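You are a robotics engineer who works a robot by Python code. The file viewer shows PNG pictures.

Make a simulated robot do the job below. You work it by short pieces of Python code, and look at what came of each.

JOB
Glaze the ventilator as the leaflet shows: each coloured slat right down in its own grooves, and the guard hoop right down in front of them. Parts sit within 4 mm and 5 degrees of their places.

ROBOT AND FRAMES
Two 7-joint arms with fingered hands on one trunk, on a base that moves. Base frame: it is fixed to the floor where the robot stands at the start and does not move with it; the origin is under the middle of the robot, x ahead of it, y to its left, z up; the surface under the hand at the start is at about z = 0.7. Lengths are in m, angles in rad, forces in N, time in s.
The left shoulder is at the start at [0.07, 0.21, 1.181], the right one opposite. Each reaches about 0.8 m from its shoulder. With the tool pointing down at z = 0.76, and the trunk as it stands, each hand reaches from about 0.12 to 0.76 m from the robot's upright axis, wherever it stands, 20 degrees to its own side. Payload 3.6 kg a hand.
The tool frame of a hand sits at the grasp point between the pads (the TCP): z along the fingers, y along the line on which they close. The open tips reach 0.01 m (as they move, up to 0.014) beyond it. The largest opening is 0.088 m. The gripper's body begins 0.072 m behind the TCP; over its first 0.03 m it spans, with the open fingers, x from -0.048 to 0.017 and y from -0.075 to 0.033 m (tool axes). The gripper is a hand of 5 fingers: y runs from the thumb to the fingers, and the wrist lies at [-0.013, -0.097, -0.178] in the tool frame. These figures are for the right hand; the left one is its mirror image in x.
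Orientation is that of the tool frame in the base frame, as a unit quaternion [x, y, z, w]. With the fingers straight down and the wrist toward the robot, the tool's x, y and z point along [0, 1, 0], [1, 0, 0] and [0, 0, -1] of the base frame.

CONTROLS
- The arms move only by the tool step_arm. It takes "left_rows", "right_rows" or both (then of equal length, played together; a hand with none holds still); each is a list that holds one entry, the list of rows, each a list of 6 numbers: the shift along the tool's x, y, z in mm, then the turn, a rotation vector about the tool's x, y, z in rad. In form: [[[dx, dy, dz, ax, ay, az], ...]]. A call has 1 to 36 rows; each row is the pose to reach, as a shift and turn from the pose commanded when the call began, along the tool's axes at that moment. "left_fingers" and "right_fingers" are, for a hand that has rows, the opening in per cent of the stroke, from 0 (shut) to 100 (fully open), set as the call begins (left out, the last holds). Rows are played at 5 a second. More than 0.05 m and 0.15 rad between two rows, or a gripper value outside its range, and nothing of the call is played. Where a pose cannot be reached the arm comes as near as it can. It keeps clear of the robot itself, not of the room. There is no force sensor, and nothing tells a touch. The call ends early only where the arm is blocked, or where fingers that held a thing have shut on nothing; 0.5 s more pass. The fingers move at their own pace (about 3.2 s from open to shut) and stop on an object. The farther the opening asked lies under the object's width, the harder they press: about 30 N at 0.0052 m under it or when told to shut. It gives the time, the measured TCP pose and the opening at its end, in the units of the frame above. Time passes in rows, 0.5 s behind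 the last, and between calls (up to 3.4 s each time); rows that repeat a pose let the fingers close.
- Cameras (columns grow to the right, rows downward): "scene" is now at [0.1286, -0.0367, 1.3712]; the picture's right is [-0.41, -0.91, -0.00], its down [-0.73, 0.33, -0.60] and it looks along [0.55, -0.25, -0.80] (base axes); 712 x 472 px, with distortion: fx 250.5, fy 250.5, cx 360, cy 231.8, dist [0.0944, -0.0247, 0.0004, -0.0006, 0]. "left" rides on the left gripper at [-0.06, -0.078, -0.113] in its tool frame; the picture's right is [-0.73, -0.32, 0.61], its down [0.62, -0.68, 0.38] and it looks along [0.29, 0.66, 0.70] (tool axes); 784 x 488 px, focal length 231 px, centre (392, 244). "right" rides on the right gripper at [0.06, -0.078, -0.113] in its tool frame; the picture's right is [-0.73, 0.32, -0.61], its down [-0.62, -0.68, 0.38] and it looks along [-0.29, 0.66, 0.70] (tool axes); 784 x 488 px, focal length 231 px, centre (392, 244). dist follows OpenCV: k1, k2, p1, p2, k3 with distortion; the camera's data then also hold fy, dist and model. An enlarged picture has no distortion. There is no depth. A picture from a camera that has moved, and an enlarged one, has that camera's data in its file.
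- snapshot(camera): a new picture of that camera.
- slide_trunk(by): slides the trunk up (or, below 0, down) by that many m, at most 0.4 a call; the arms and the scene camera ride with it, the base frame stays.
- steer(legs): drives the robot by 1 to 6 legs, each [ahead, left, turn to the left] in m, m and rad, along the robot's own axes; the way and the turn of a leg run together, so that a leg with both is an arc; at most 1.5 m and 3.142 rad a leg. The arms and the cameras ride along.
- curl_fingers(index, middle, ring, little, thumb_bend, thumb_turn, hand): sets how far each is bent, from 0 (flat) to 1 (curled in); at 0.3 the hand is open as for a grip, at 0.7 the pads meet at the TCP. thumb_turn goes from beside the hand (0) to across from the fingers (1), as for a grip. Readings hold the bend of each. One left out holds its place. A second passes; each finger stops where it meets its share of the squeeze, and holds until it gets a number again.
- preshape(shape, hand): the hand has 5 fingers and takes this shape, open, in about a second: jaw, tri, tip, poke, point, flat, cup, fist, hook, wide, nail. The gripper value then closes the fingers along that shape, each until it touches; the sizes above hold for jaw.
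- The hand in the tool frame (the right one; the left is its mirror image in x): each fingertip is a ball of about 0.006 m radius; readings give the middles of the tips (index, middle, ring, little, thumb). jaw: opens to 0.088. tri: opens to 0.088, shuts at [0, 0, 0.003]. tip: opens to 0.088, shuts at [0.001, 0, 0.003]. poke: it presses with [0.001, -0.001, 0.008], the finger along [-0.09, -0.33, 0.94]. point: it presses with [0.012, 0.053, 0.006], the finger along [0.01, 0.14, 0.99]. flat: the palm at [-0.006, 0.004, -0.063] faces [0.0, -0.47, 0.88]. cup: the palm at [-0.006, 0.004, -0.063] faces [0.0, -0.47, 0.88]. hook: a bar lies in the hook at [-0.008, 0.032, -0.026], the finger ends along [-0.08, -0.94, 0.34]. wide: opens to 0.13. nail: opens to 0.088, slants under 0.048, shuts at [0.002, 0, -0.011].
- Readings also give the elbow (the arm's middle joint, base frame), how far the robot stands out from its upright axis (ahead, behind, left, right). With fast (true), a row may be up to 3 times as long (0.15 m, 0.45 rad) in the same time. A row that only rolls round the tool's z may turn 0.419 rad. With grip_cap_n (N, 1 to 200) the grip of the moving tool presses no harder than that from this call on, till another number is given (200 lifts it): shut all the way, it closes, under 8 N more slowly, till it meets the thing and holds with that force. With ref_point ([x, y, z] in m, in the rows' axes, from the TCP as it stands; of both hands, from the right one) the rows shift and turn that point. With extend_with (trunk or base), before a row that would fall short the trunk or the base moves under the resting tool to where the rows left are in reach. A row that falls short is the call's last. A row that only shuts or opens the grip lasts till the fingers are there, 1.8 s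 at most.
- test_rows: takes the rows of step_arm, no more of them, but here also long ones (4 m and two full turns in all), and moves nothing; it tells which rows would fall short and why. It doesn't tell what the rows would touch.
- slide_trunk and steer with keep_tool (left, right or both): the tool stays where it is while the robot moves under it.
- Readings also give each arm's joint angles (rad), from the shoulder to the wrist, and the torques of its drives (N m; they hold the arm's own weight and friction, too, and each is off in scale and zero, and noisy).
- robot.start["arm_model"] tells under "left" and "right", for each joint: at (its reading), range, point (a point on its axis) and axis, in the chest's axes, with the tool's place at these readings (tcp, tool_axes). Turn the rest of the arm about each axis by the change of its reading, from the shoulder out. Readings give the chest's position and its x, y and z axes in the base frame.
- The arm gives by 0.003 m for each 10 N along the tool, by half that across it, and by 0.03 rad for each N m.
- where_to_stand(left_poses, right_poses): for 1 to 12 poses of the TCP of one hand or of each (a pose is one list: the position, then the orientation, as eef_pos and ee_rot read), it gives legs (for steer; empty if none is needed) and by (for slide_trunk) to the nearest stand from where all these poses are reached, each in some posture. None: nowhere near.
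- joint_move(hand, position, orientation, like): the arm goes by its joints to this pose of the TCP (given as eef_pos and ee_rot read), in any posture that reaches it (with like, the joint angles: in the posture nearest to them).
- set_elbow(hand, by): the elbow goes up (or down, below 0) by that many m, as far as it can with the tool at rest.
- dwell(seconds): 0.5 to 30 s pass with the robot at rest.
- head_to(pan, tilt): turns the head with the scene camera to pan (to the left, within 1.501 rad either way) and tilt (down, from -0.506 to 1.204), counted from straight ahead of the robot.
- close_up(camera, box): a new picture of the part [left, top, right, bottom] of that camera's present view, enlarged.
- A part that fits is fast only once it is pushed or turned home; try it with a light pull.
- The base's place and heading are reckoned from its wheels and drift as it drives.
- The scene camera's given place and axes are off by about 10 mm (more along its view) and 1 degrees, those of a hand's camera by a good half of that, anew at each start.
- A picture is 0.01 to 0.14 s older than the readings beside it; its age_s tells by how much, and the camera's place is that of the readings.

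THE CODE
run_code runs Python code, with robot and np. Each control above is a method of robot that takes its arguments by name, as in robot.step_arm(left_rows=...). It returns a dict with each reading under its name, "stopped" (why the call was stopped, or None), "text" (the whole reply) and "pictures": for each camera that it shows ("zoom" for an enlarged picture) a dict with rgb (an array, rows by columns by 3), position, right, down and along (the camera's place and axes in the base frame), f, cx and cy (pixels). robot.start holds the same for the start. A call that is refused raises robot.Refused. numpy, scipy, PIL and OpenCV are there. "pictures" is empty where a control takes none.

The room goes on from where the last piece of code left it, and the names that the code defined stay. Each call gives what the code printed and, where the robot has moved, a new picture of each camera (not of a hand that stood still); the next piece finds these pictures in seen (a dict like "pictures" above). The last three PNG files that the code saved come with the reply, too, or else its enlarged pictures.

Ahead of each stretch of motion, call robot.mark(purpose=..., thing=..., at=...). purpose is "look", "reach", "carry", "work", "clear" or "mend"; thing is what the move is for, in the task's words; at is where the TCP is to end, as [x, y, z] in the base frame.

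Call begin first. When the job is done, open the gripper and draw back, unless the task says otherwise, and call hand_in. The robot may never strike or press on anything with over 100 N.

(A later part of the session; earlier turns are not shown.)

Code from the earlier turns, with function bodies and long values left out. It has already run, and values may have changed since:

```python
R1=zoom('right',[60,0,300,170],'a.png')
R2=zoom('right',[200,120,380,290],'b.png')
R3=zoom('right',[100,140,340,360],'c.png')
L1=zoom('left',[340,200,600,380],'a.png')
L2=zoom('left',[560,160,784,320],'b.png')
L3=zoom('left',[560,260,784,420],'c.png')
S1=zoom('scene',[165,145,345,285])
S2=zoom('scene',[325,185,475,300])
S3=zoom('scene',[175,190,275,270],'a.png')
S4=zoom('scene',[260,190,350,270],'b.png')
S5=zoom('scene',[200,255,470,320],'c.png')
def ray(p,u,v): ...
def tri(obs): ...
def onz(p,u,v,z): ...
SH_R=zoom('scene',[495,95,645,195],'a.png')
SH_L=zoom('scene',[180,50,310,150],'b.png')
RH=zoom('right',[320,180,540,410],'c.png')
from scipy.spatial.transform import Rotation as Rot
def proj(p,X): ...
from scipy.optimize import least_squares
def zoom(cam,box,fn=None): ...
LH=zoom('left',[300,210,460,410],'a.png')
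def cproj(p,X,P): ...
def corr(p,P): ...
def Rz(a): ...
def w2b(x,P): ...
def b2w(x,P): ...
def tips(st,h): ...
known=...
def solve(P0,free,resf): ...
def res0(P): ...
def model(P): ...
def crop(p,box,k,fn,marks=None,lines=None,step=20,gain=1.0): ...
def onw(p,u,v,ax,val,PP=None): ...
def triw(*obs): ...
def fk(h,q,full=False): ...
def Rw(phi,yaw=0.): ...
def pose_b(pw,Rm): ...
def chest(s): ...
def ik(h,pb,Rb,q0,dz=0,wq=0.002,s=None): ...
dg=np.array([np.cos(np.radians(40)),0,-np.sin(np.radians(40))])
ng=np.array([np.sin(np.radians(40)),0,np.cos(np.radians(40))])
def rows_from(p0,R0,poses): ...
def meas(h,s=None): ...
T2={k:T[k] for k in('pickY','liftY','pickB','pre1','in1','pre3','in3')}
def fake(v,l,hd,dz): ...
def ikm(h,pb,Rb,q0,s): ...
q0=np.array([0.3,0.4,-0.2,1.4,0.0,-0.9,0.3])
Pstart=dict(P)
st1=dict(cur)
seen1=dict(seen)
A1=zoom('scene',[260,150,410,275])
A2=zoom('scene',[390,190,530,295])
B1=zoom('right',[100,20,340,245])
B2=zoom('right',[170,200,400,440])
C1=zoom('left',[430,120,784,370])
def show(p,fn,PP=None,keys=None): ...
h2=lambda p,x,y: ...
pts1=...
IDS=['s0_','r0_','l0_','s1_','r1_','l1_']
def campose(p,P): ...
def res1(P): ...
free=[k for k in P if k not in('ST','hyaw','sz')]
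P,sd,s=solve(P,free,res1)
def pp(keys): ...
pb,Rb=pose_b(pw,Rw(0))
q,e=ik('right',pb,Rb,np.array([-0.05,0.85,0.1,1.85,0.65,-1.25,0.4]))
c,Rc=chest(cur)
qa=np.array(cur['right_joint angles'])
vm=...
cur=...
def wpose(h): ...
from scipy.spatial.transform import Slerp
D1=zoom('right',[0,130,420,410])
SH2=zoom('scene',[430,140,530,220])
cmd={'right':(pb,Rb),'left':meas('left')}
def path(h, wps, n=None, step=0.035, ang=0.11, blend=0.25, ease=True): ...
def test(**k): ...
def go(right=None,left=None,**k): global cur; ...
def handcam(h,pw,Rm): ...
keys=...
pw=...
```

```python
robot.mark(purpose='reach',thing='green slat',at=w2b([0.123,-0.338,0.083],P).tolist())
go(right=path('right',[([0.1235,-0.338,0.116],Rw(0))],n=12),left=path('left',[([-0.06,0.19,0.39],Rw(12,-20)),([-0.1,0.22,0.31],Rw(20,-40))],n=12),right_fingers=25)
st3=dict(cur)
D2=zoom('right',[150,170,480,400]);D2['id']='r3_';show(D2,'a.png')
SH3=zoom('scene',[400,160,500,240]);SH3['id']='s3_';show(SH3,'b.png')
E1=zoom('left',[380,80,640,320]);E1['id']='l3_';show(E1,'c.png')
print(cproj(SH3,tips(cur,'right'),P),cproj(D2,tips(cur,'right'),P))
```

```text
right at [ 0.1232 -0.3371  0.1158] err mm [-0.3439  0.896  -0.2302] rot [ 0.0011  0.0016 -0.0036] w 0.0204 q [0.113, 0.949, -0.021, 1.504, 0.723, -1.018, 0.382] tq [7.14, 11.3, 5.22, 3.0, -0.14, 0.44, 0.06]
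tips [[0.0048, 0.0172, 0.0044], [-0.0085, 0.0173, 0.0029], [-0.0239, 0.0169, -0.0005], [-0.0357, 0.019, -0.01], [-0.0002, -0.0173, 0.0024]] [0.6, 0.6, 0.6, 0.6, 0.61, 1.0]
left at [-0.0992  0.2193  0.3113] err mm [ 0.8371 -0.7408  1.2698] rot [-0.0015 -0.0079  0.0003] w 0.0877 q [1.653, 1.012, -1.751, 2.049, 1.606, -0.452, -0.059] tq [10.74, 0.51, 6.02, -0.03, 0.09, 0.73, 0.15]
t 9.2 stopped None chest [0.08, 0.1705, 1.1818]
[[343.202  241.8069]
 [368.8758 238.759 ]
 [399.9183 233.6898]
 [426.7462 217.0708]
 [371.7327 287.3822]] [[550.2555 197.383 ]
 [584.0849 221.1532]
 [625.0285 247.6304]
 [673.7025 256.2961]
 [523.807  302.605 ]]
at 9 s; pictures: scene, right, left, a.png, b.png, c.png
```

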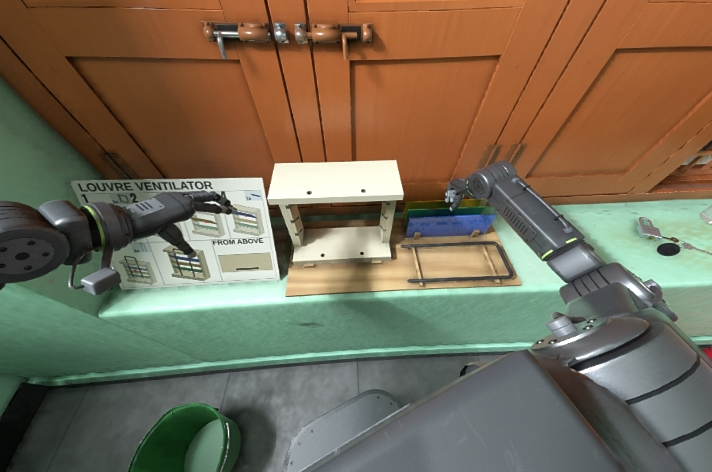

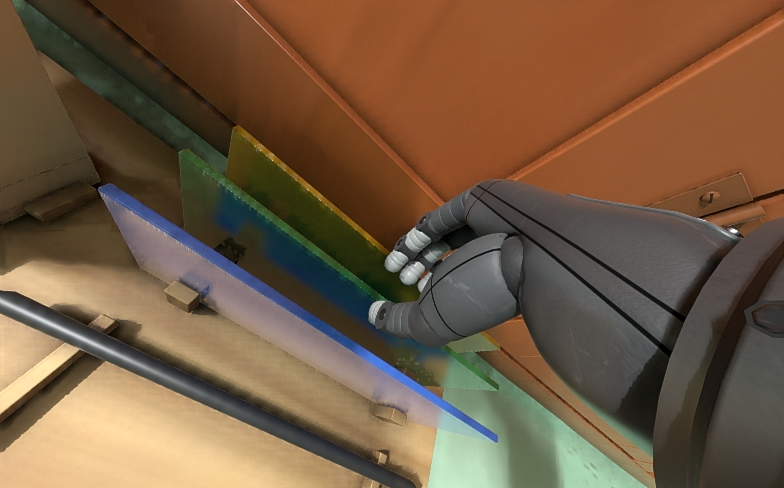

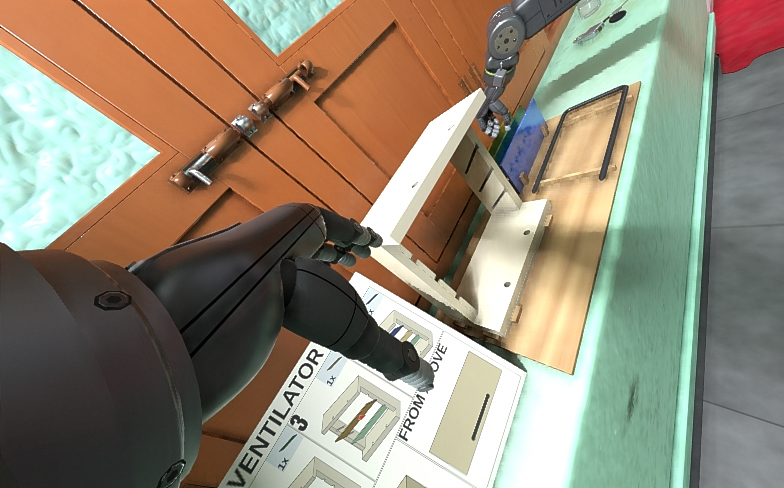

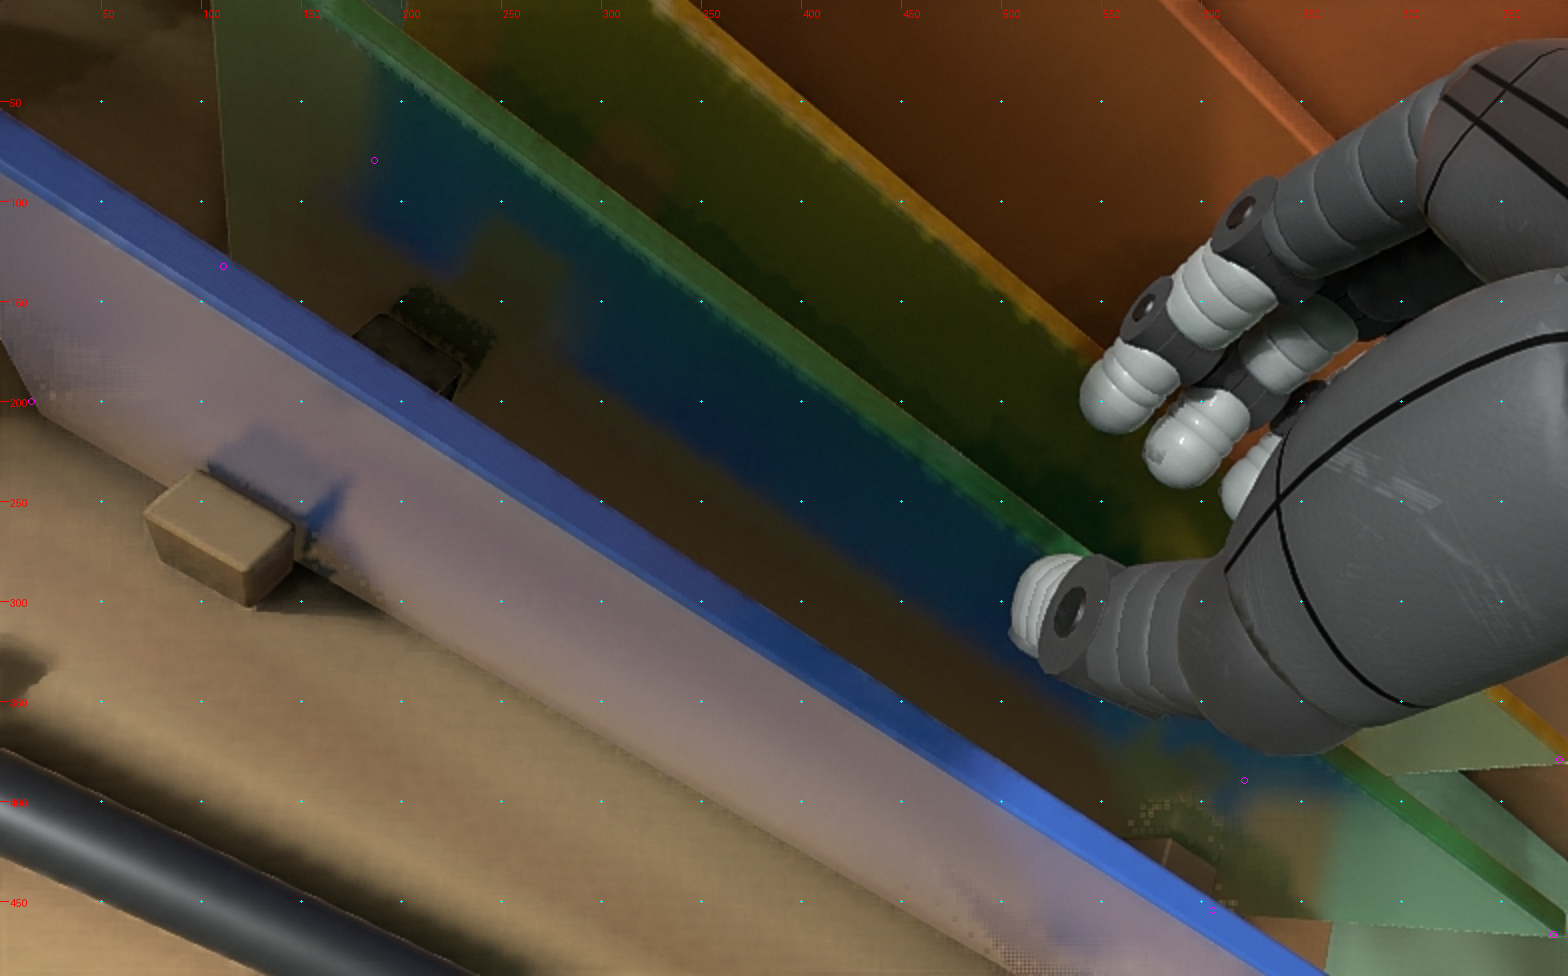

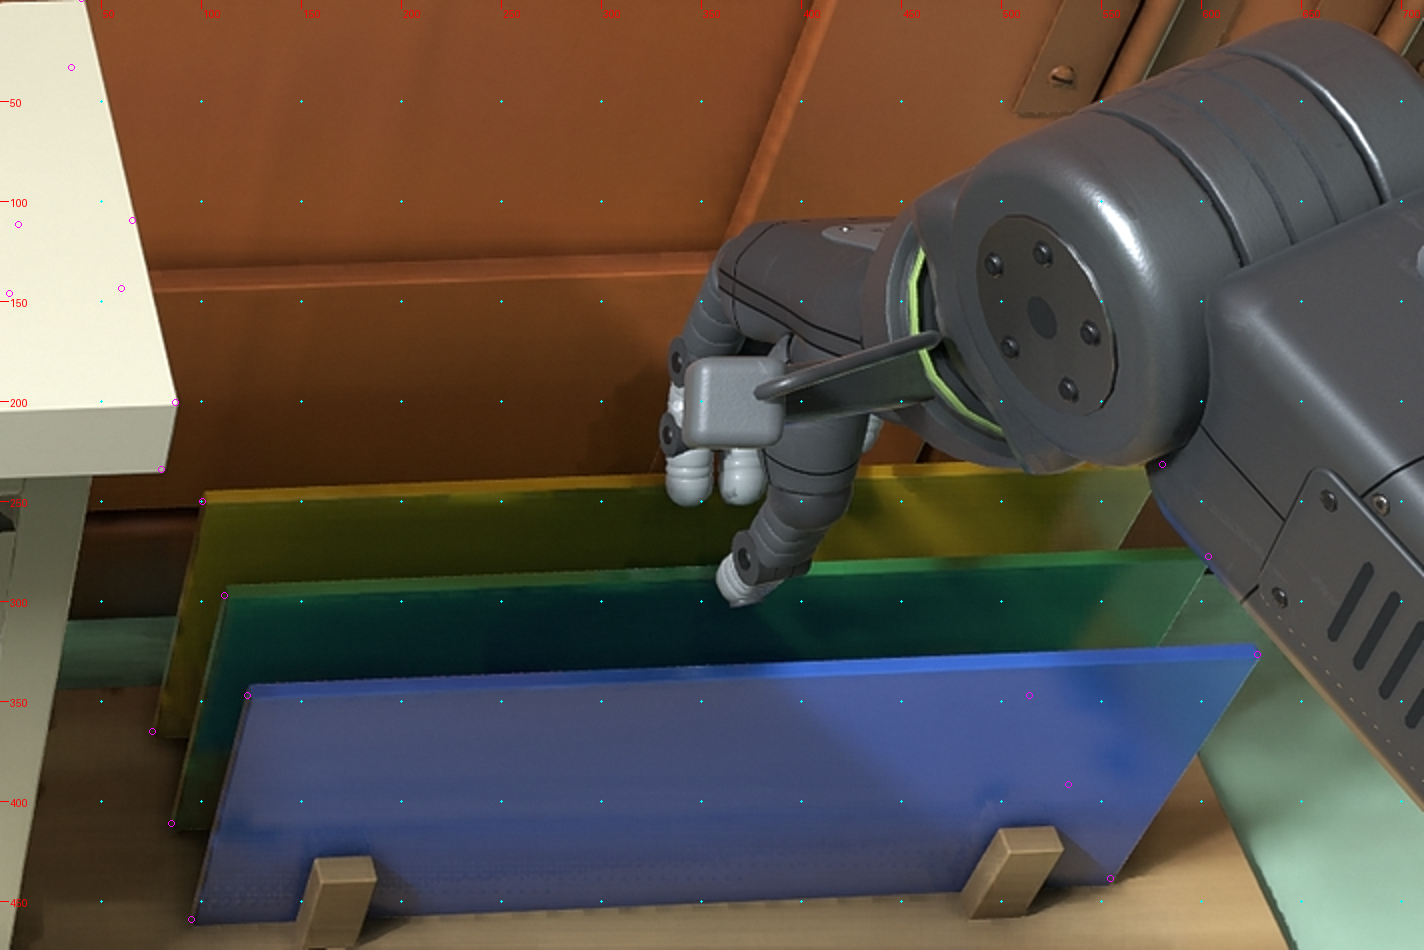

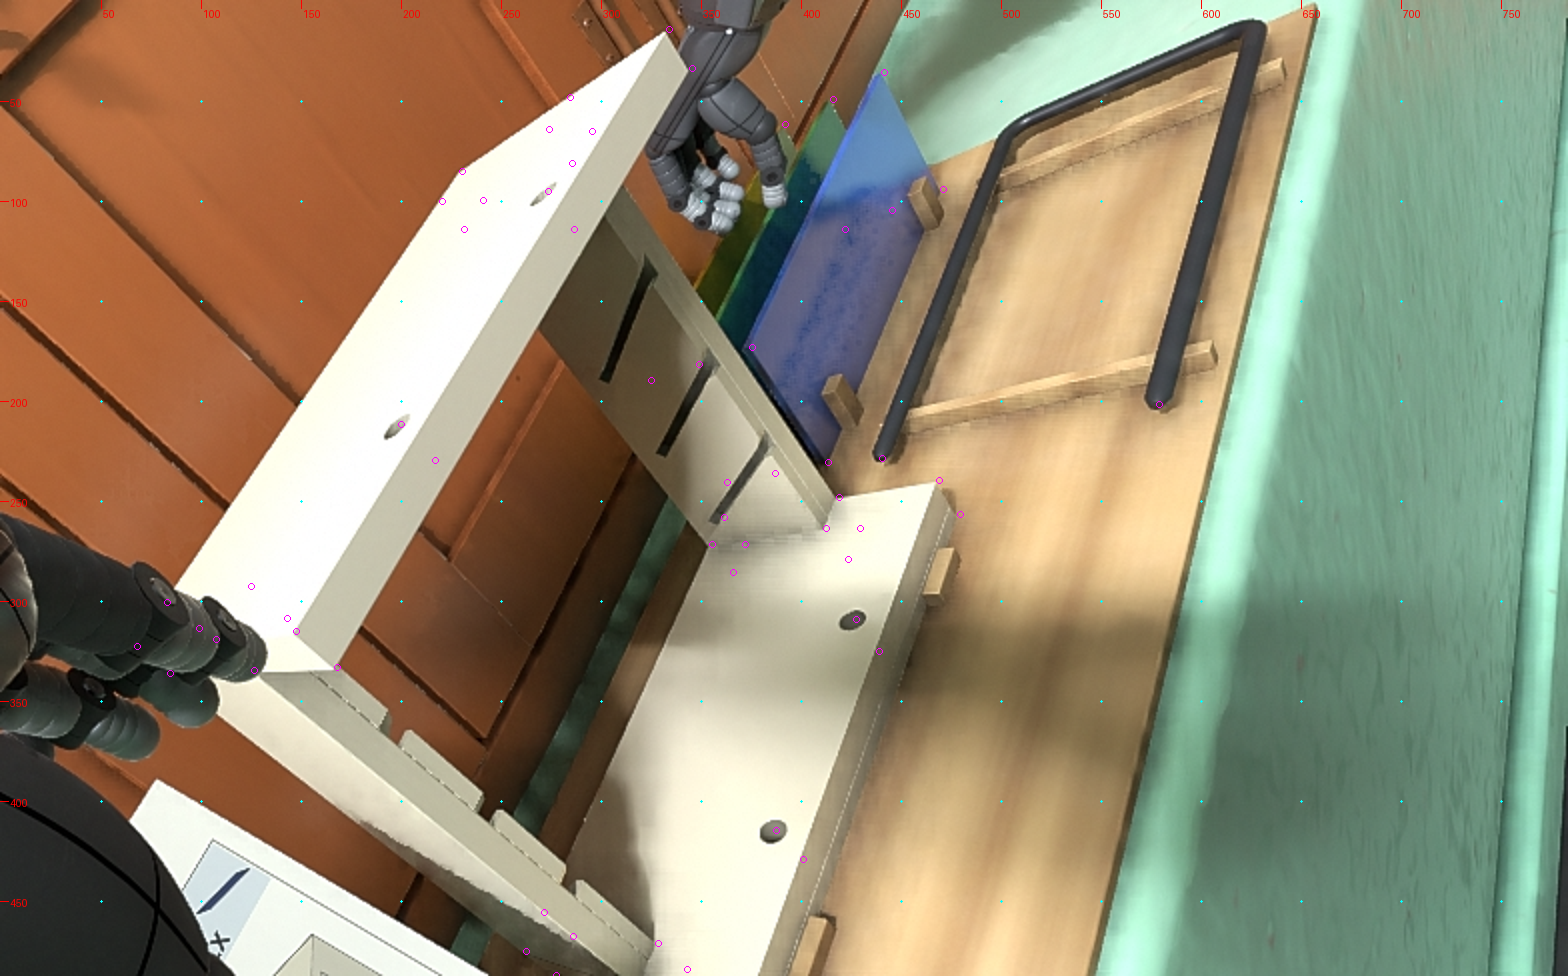

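```python
D3=zoom('right',[70,100,290,300]);D3['id']='r3_';D4=zoom('right',[350,300,540,460]);D4['id']='r3_'
E2=zoom('left',[455,85,535,150]);E2['id']='l3_'
def tool(X,s=None):
    p,Rm=meas('right',s);return (X-p)@Rm
for n,o in {'PIP':[h2(D2,1243,208),h2(SH3,677,358),h2(E1,679,203)],'DIP':[h2(D2,1145,306),h2(SH3,668,434),h2(E1,703,223)],'thIP':[h2(D2,1070,610),h2(SH3,742,557),h2(E1,773,176)],'itip':[h2(D2,1116,398),h2(SH3,688,484)]}.items():
    X,e=tri([(corr(p,P),u,v) for p,u,v in o]);print(n,tool(X),np.round(np.array(e)*1000,1))
show(D3,'a.png');show(D4,'b.png');show(E2,'c.png')
```

```text
PIP [ 0.0125  0.0315 -0.0285] [0.8 0.8 0.1]
DIP [ 0.0102  0.0263 -0.007 ] [0.7 1.2 0.7]
thIP [ 0.0062 -0.0243 -0.0137] [1.1 1.2 0.7]
itip [-0.0037  0.0307  0.0188] [0.6 0.6]
at 9 s; pictures: a.png, b.png, c.png
```

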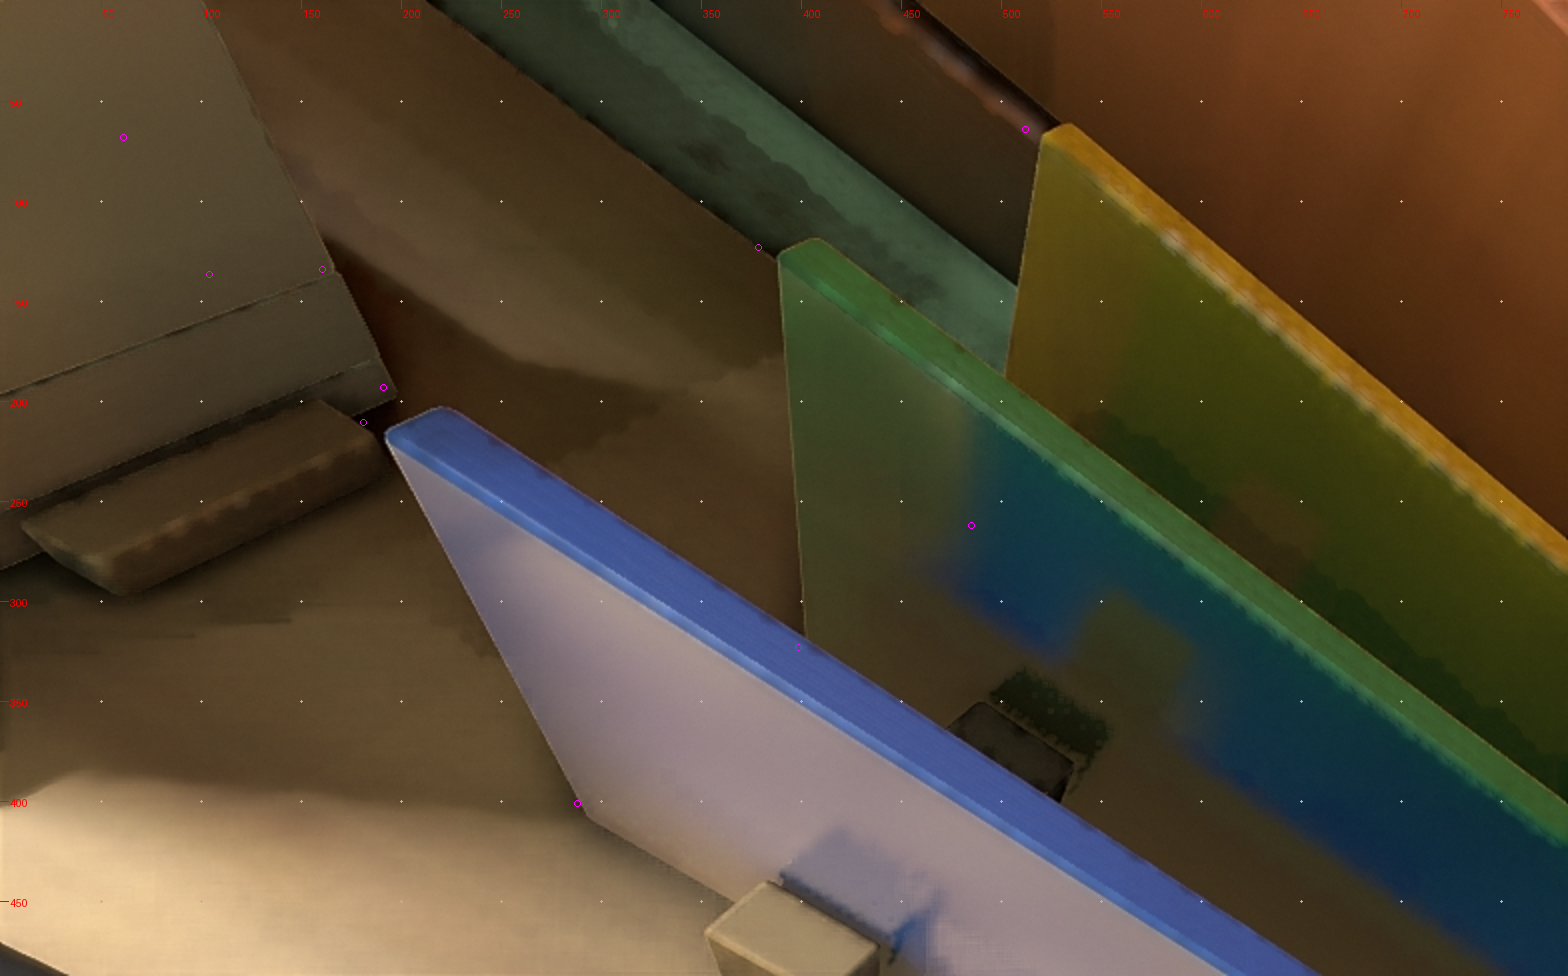

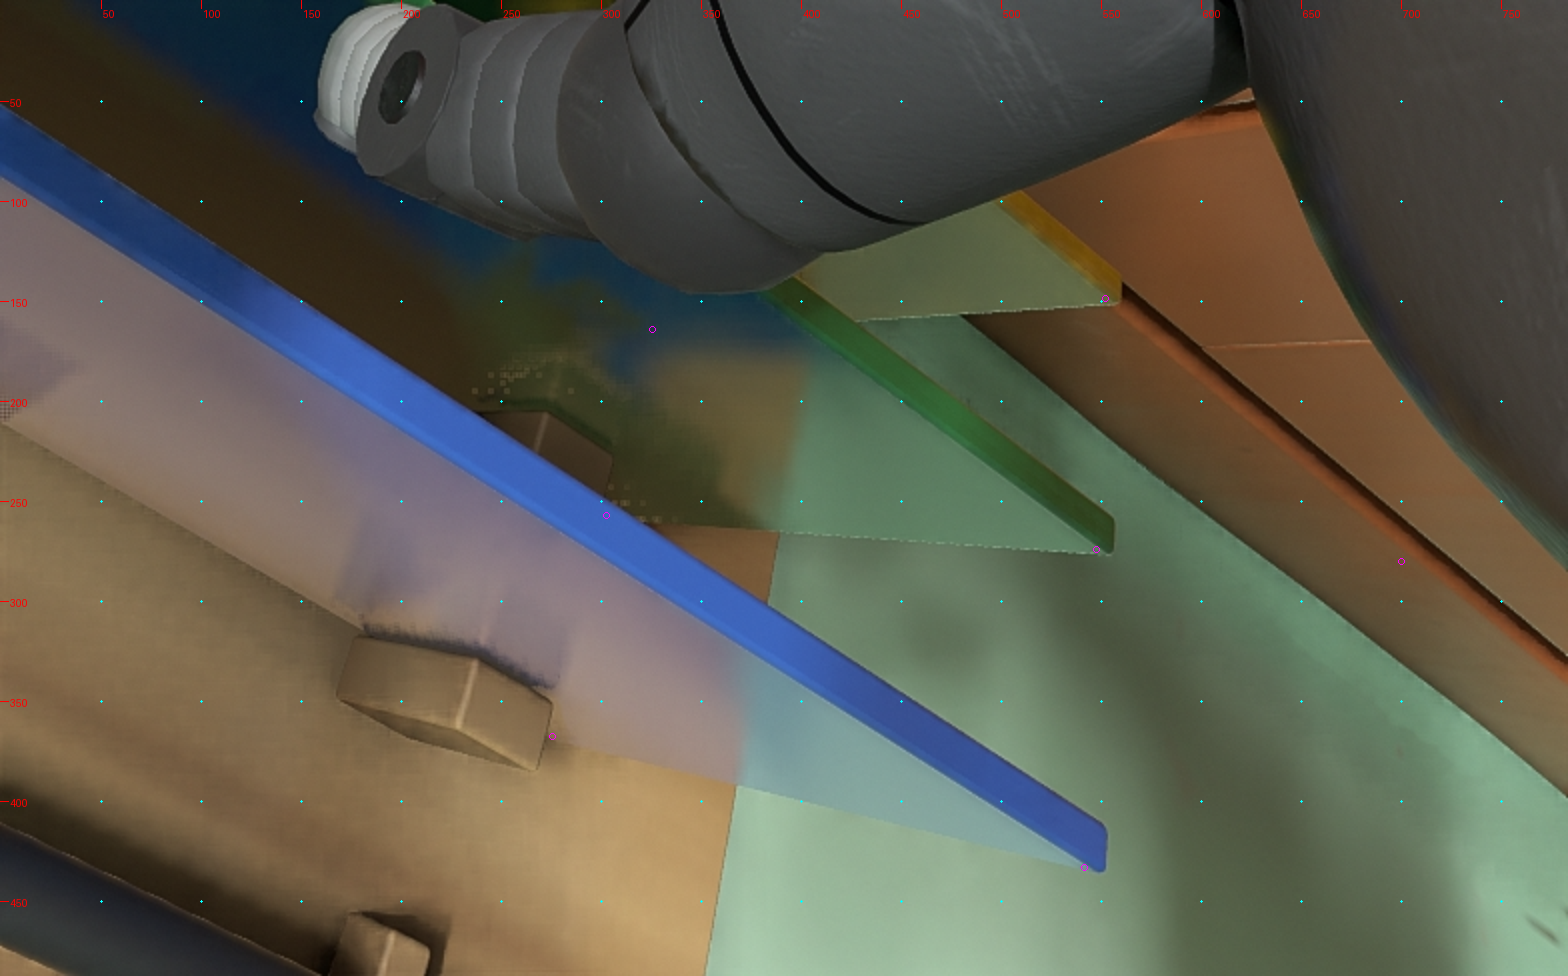

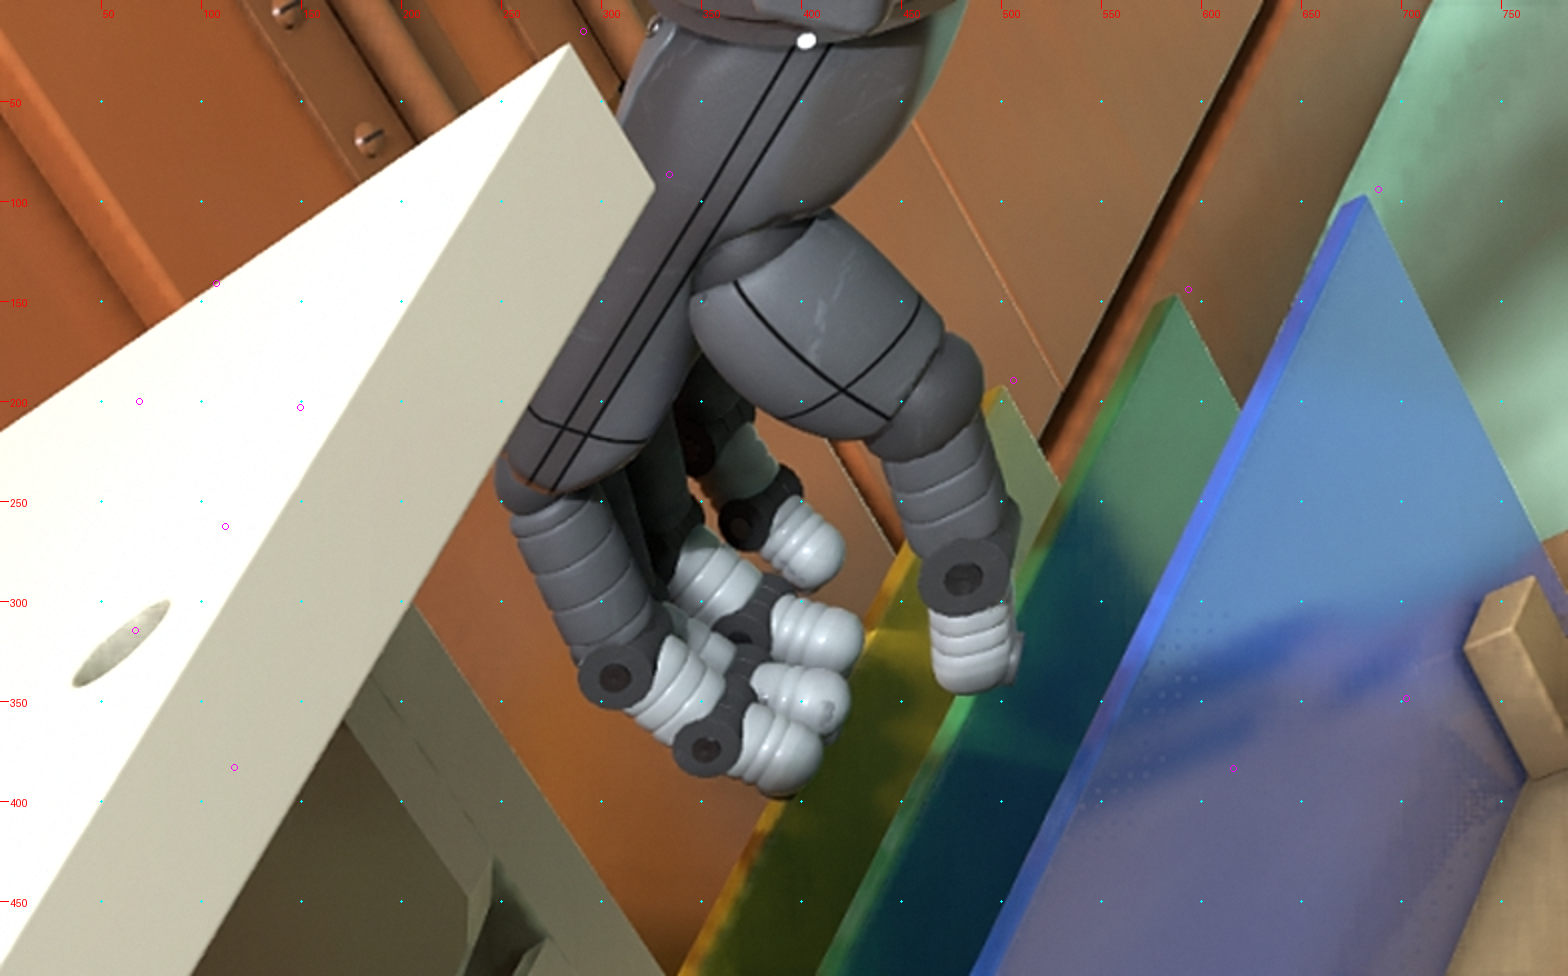

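```python
def add(p,**k):
    for n,(x,y) in k.items(): pts1.setdefault(n,[]).append(h2(p,x,y))
    if p['id'] not in IDS:
        IDS.append(p['id'])
        for i in range(6): P[p['id']+str(i)]=0.
add(D3,blue_TL=(382,433),green_TL=(776,257),yel_TL=(1041,135),blue_BL=(588,817),bot_BR=(340,273),botu_BR=(396,396))
add(D4,blue_TR=(1105,875),green_TR=(1113,556),yel_TR=(1121,304))
add(SH3,blue_TL=(247,697),blue_TR=(1261,657),green_TL=(225,597),yel_TL=(202,502),blue_BL=(192,925),blue_BR=(1114,884),top_FR=(177,403),topu_FR=(162,471))
add(E2,top_FR=(569,43),topu_FR=(656,187),blue_TR=(1367,193),green_TR=(1177,293),yel_TR=(1002,385))
add(E1,top_FL=(294,633),topu_FL=(336,668),top_hL=(397,426),top_hR=(544,194),bot_hL=(773,831),bot_hR=(852,620),bot_FR=(936,482),bot_joR=(836,497))
add(D1,blue_TL=(676,352),green_TL=(790,269),yel_TL=(882,202),blue_BL=(677,485),blue_TR=(1448,861),bot_FR=(33,573),bot_joR=(316,406),botu_BR=(590,292))
T3=tips(st3,'right')
for p,x,y,i in((E2,786,760,0),(E2,970,657,4),(E2,815,703,1),(E2,828,641,2),(E2,812,555,3),(D2,1114,398,0),(D2,1181,451,1),(SH3,688,484,0),(SH3,741,482,1),(SH3,739,581,4)): known.append((*h2(p,x,y),T3[i]))
P['ST']=0.004
free=[k for k in P if k not in('ST','hyaw','sz')]
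P,sd,s=solve(P,free,res1)
pp([k for k in free if '_' not in k]);print(np.sort(np.abs(s.fun))[-8:])
for i_ in IDS: print(i_,np.array([P[i_+str(i)] for i in range(6)]))
print(wpose('right'))
for p,x,y in((D3,382,433),(D3,444,404),(D3,776,257),(D3,820,236),(D4,1105,875),(D4,1107,822),(D4,1113,556),(D4,1114,514)): print(onw(*h2(p,x,y),2,P['SW']))
```

```text
ox 0.5871±0.0005; oy 0.0056±0.0006; z0 0.7111±0.0009; yaw -0.3701±0.0016; W 0.2951±0.0005; D 0.1197±0.0003; t 0.0178±0.0002; H 0.2883±0.0006; hv 0.0158±0.0002; hs 0.1200±0.0003; v0 0.0503±0.0003; tj 0.0225±0.0003; sl -0.3398±0.0005; sv 0.0879±0.0003; sp 0.0342±0.0001; SL 0.2630±0.0005; SW 0.0979±0.0005; syaw -0.0013±0.0013; tipl -0.1847±0.0005; hov -0.0179±0.0005; hoz 0.0161±0.0012; scene0 0.0054±0.0011; scene1 -0.0169±0.0009; scene2 -0.0106±0.0009; scene3 0.0054±0.0015; scene4 0.0040±0.0015; scene5 -0.0047±0.0015; right0 0.0013±0.0007; right1 0.0011±0.0007; right2 0.0092±0.0008; right3 0.0011±0.0016; right4 -0.0111±0.0012; right5 -0.0036±0.0014; left0 0.0025±0.0007; left1 -0.0036±0.0006; left2 -0.0052±0.0008; left3 0.0006±0.0016; left4 -0.0011±0.0013; left5 0.0073±0.0014; tb 0.0269±0.0004; ox0 0.5871±0.0007; oy0 0.0094±0.0005; yaw0 -0.3675±0.0018
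[1.6895 1.747  1.7639 1.8375 1.9035 1.9659 2.4656 2.8515]
s0_ [-0.      0.     -0.0006 -0.0002 -0.0002  0.0001]
r0_ [ 0.0009 -0.0006  0.0006  0.      0.0008  0.0006]
l0_ [-0.0002  0.0004 -0.0005 -0.0004  0.0004  0.0001]
s1_ [ 0.     -0.0001  0.0002 -0.      0.      0.0002]
r1_ [ 0.0002  0.0005 -0.0003  0.     -0.001  -0.0008]
l1_ [ 0.0001 -0.0004  0.0008  0.     -0.0012  0.0001]
r3_ [-0.0008 -0.0006 -0.0001  0.0006  0.0005  0.0005]
s3_ [ 0.      0.      0.0003  0.0003  0.0002 -0.0004]
l3_ [ 0.0001 -0.     -0.0003  0.0005  0.0007  0.    ]
r2_ [-0.0003  0.0007 -0.0001 -0.0006 -0.0005 -0.0004]
(array([ 0.1232, -0.3367,  0.1161]), array([[ 0.0025,  1.    , -0.0016],
       [ 1.    , -0.0025,  0.0011],
       [ 0.0011, -0.0017, -1.    ]]))
[ 0.0861 -0.2083  0.0979]
[ 0.0906 -0.2082  0.0979]
[ 0.1201 -0.2084  0.0979]
[ 0.125  -0.2083  0.0979]
[ 0.0858 -0.4714  0.0979]
[ 0.0909 -0.4715  0.0979]
[ 0.1198 -0.4712  0.0979]
[ 0.1249 -0.4712  0.0979]
at 9 s; pictures: none, as the robot has not moved
```

```python
robot.mark(purpose='reach',thing='green slat',at=w2b([0.1225,-0.338,0.083],P).tolist())
go(right=path('right',[([0.1215,-0.3385,0.083],Rw(0))],n=5),right_fingers=16)
zoom('left',[460,90,540,155],'a.png')
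go(right=path('right',[([0.1226,-0.3385,0.083],Rw(0))],n=4),right_fingers=0)
zoom('left',[460,90,540,155],'b.png');zoom('right',[320,200,480,360],'c.png')
```

```text
right at [ 0.1194 -0.3379  0.0826] err mm [-2.0589  0.5769 -0.4046] rot [ 0.0017 -0.0011  0.0003] w 0.0126 q [0.106, 0.902, -0.047, 1.438, 0.688, -0.939, 0.361] tq [7.13, 10.59, 5.01, 2.62, -0.21, 0.69, 0.03]
tips [[0.0047, 0.0132, 0.0038], [-0.0098, 0.0101, 0.0024], [-0.0226, 0.0124, -0.0001], [-0.0356, 0.0153, -0.01], [0.0001, -0.0203, 0.0039]] [0.64, 0.67, 0.64, 0.63, 0.62, 1.0]
t 10.9 stopped None chest [0.0784, 0.1679, 1.1811]
right at [ 0.1217 -0.3378  0.082 ] err mm [-0.9479  0.6839 -1.0046] rot [0.0011 0.0017 0.003 ] w 0.0 q [0.112, 0.904, -0.051, 1.431, 0.696, -0.939, 0.351] tq [7.81, 10.85, 5.62, 3.77, 0.04, 0.6, 0.29]
tips [[0.0049, 0.0023, 0.0037], [-0.0056, 0.0041, 0.0029], [-0.0234, 0.0043, 0.0005], [-0.0358, 0.0032, -0.0097], [-0.0009, -0.0079, 0.0015]] [0.71, 0.71, 0.71, 0.71, 0.69, 1.0]
t 12.9 stopped None chest [0.0805, 0.1685, 1.1822]
at 13 s; pictures: scene, right, a.png, b.png, c.png
```

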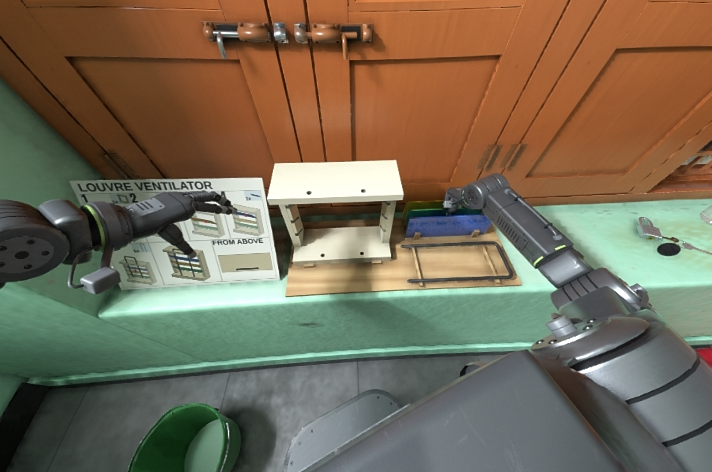

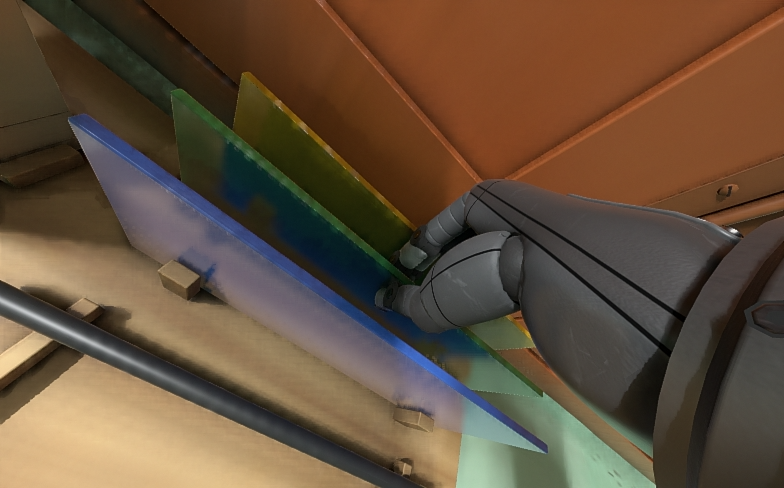

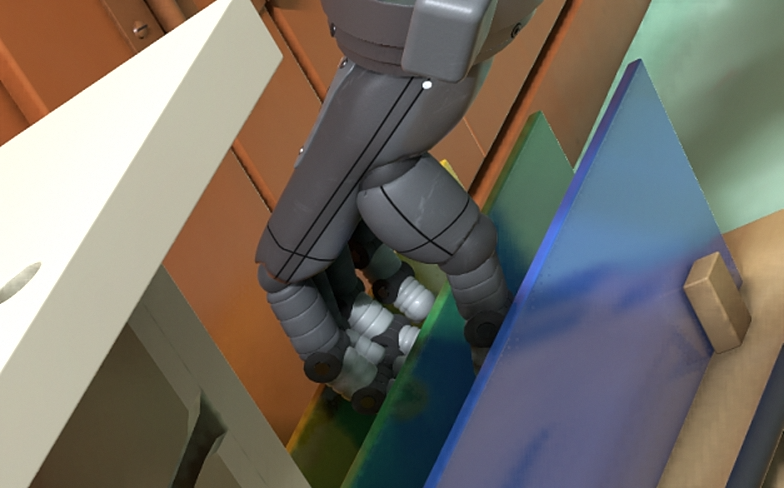

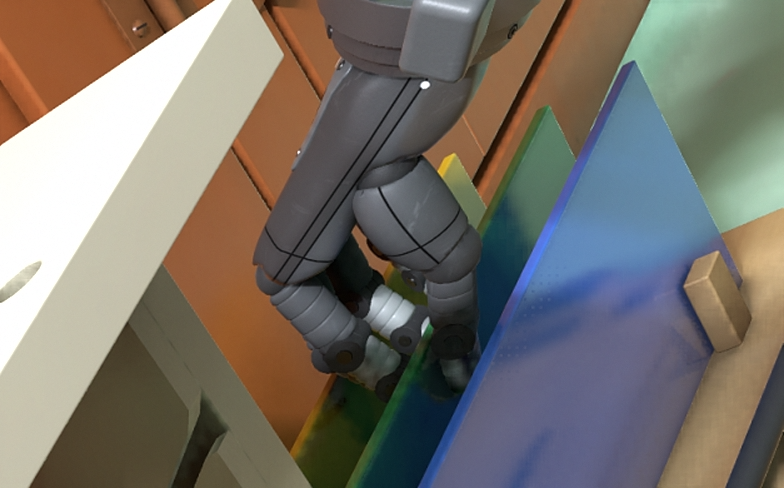

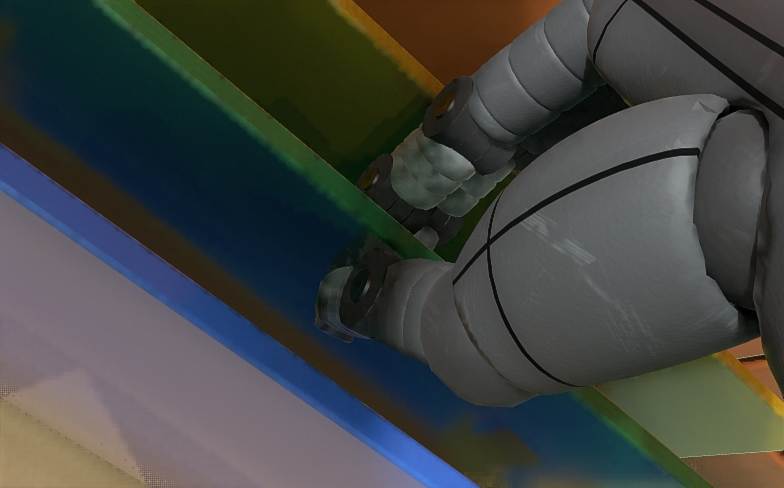

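```python
mouth=[np.array([0.0503,0,z]) for z in(0.0922,0.1502,0.2082)]
robot.mark(purpose='carry',thing='green slat',at=w2b(mouth[0]-0.01*dg,P).tolist())
go(right=path('right',[([0.1235,-0.3385,0.13],Rw(0)),([0.1225,-0.3385,0.196],Rw(0))],n=7))
zoom('left',[440,40,570,180],'a.png');zoom('scene',[390,130,520,240],'b.png')
```

```text
right at [ 0.1237 -0.3379  0.1937] err mm [ 1.2128  0.6253 -2.3046] rot [ 0.0039  0.0022 -0.0025] w 0.0 q [0.147, 1.051, 0.047, 1.625, 0.81, -1.185, 0.412] tq [8.84, 12.87, 6.65, 3.03, -0.23, 0.66, 0.07]
tips [[0.0053, 0.007, 0.0037], [-0.008, 0.0047, 0.0044], [-0.0232, 0.0009, -0.0001], [-0.0358, -0.0014, -0.011], [0.0034, -0.005, 0.002]] [0.68, 0.7, 0.72, 0.73, 0.7, 1.0]
t 15.0 stopped None chest [0.0806, 0.1684, 1.1822]
at 15 s; pictures: scene, right, a.png, b.png
```

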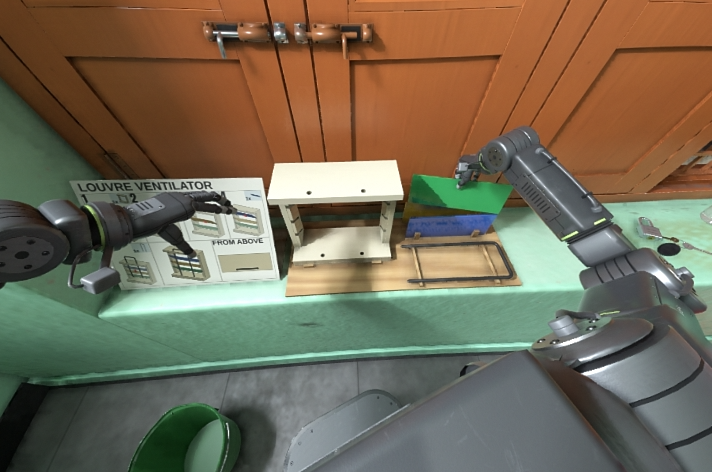

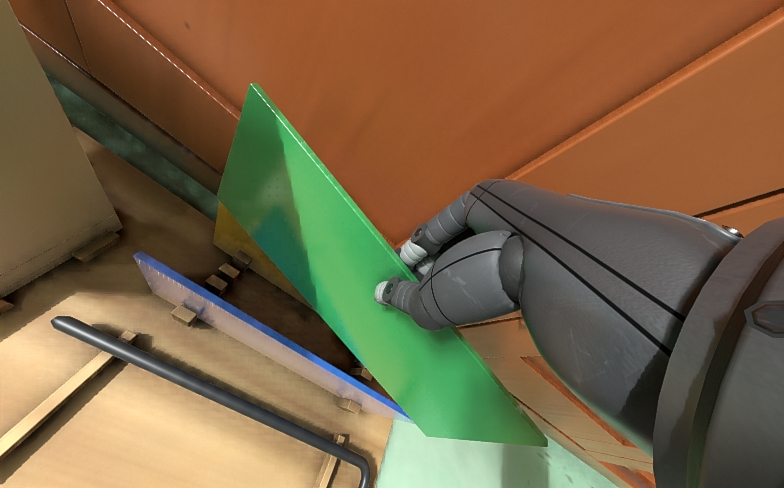

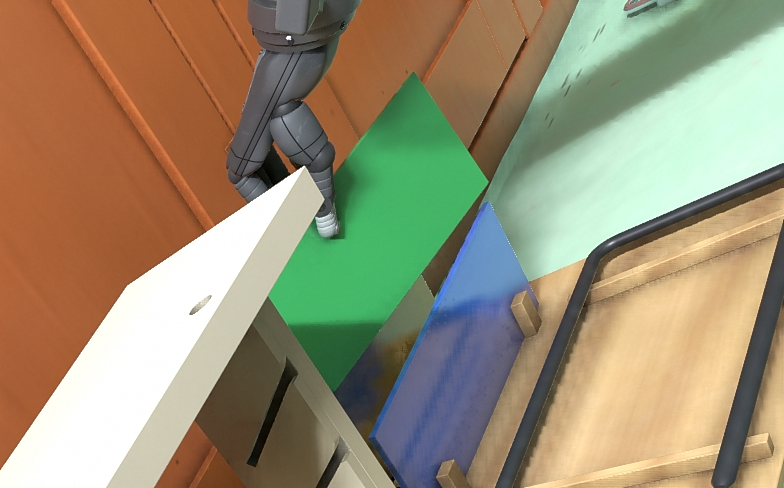

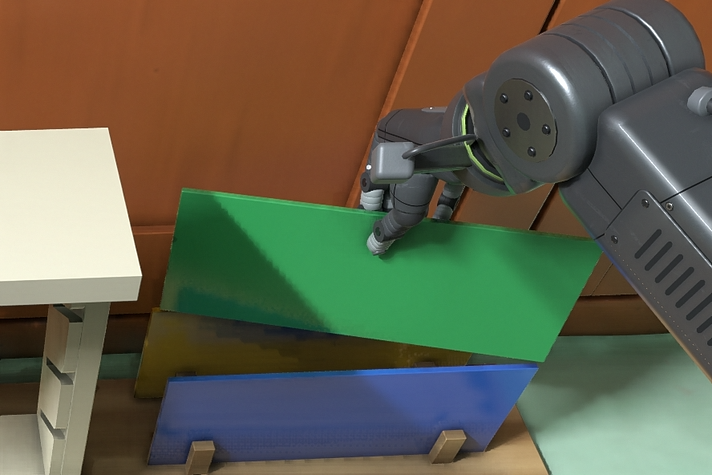

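```python
def snap(cam):
    p=robot.snapshot(camera=cam)['pictures'][cam];p['cam']=cam;return p
a=zoom('left',[440,40,570,180]);b=zoom('scene',[390,130,520,240]);c=snap('right')
SLn,SWd,STh=0.263,0.098,0.0045
# slat axes as the tool's: x to the left end, y thumb->fingers, z toward the leading edge; origin mid top edge
def scorner(n,side=-1): return np.array([SLn/2*(1 if n[1]=='L' else -1),side*STh/2,0 if n[0]=='T' else SWd])
def fit_corners(obs,x0=None,PP=None):
    p0,R0=meas('right');PP=PP or P
    def f(x):
        Rm=R0@Rot.from_rotvec(x[3:]).as_matrix();o=p0+R0@x[:3]
        return np.concatenate([cproj(p,o+Rm@scorner(n,sd_),PP)-[u,v] for p,n,sd_,u,v in obs])
    r=least_squares(f,[0,0,-0.015,0,0,0] if x0 is None else x0,x_scale=0.01);print('res',np.round(r.fun,1));return r.x
def report(x):
    p0,R0=meas('right');Rm=R0@Rot.from_rotvec(x[3:]).as_matrix();o=p0+R0@x[:3]
    print('in hand mm',x[:3]*1000,'deg',np.degrees(x[3:]))
    for n in('TL','TR','BL','BR'): print(n,b2w(o+Rm@scorner(n,0),P))
xs=fit_corners([(c,'TL',-1,250,83),(c,'BL',-1,217,199),(c,'BR',-1,426,436),(c,'TR',-1,548,447),(b,'TL',-1,181,191),(b,'BL',-1,160,310),(b,'BR',-1,543,362),(a,'TR',-1,414,71),(a,'BR',-1,488,182)])
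report(xs)
```

```text
res [-0.9  1.9 -1.2 -1.7  1.3  1.7 -0.9 -0.1 -0.2 -0.5 -0.6 -2.3  1.3 -2.4  0.8  1.7  1.  -0.1]
in hand mm [ -1.5666   2.7964 -15.077 ] deg [ 7.0014 -0.6436 15.152 ]
TL [ 0.161  -0.2127  0.2056]
TR [ 0.092  -0.4664  0.2119]
BL [ 0.1489 -0.2118  0.1084]
BR [ 0.0799 -0.4655  0.1147]
at 15 s; pictures: 061_zoom.png, 062_zoom.png
```

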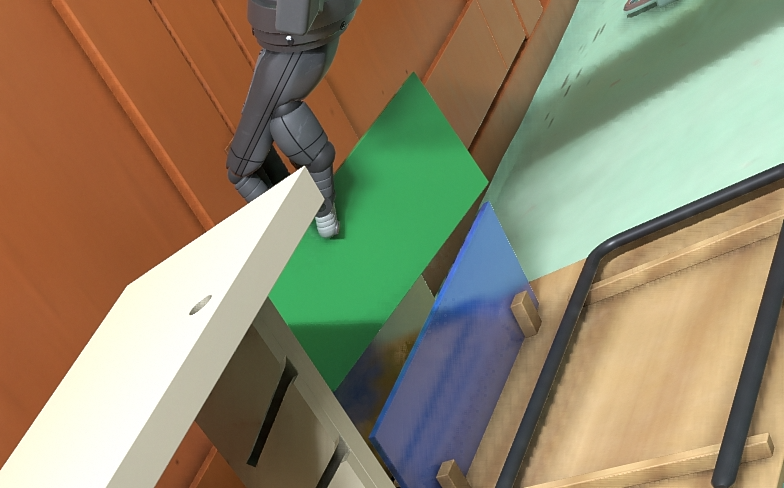

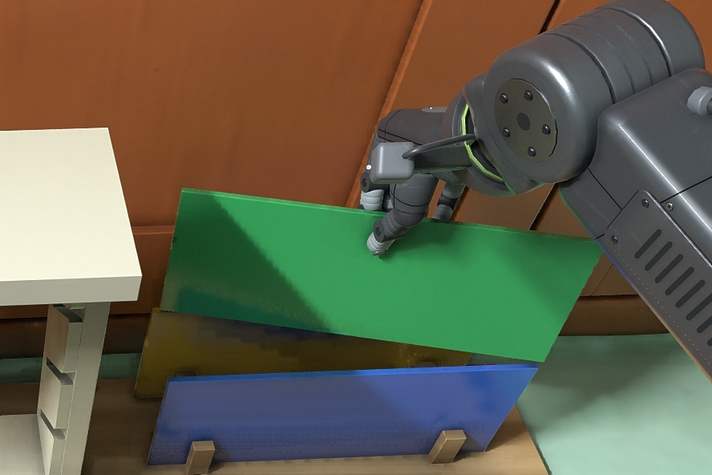

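```python
def hand_for(o,Rs,x=None):
    x=xs if x is None else x
    Rh=Rs@Rot.from_rotvec(x[3:]).as_matrix().T
    return np.array(o)-Rh@x[:3],Rh
def at_groove(i,s_,x=None,off=0.,lat=0.): # s_: leading edge past the mouth
    return hand_for(mouth[i]+(s_-SWd)*dg+off*ng+[0,lat,0],Rw(50),x)
pt=path('right',[hand_for([0.02,-0.335,0.22],Rw(12,-8)),hand_for([-0.065,-0.25,0.205],Rw(32)),hand_for([-0.065,-0.06,0.19],Rw(48)),at_groove(0,-0.03)],step=0.03,ang=0.09)
print(len(pt));r=test(right=pt)
if 'every row is in reach' in r['text']:
    go(right=pt)
    a=zoom('left',[400,130,640,360],'a.png');b=zoom('scene',[260,180,420,290],'b.png');c=snap('right')
```

```text
20
every row is in reach
right fingertips at the last pose, as now bent (base frame): [[0.561, 0.024, 0.877], [0.557, 0.012, 0.877], [0.549, -0.002, 0.88], [0.537, -0.011, 0.887], [0.552, 0.022, 0.869]]
right at [-0.0393  0.0013  0.163 ] err mm [-2.4594  0.1301 -0.6471] rot [-0.0013  0.0042 -0.0016] w 0.0 q [0.059, 0.552, -0.904, 2.039, -1.223, -1.171, 1.333] tq [5.73, 2.3, 3.02, 5.7, -1.36, 0.12, 0.1]
tips [[0.0045, 0.0063, 0.0035], [-0.0077, 0.0039, 0.003], [-0.0232, 0.0009, -0.0001], [-0.034, -0.0003, -0.0112], [0.0015, -0.0065, 0.0019]] [0.69, 0.71, 0.71, 0.73, 0.7, 1.0]
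t 21.1 stopped None chest [0.0801, 0.1698, 1.1801]
at 21 s; pictures: scene, right, a.png, b.png
```

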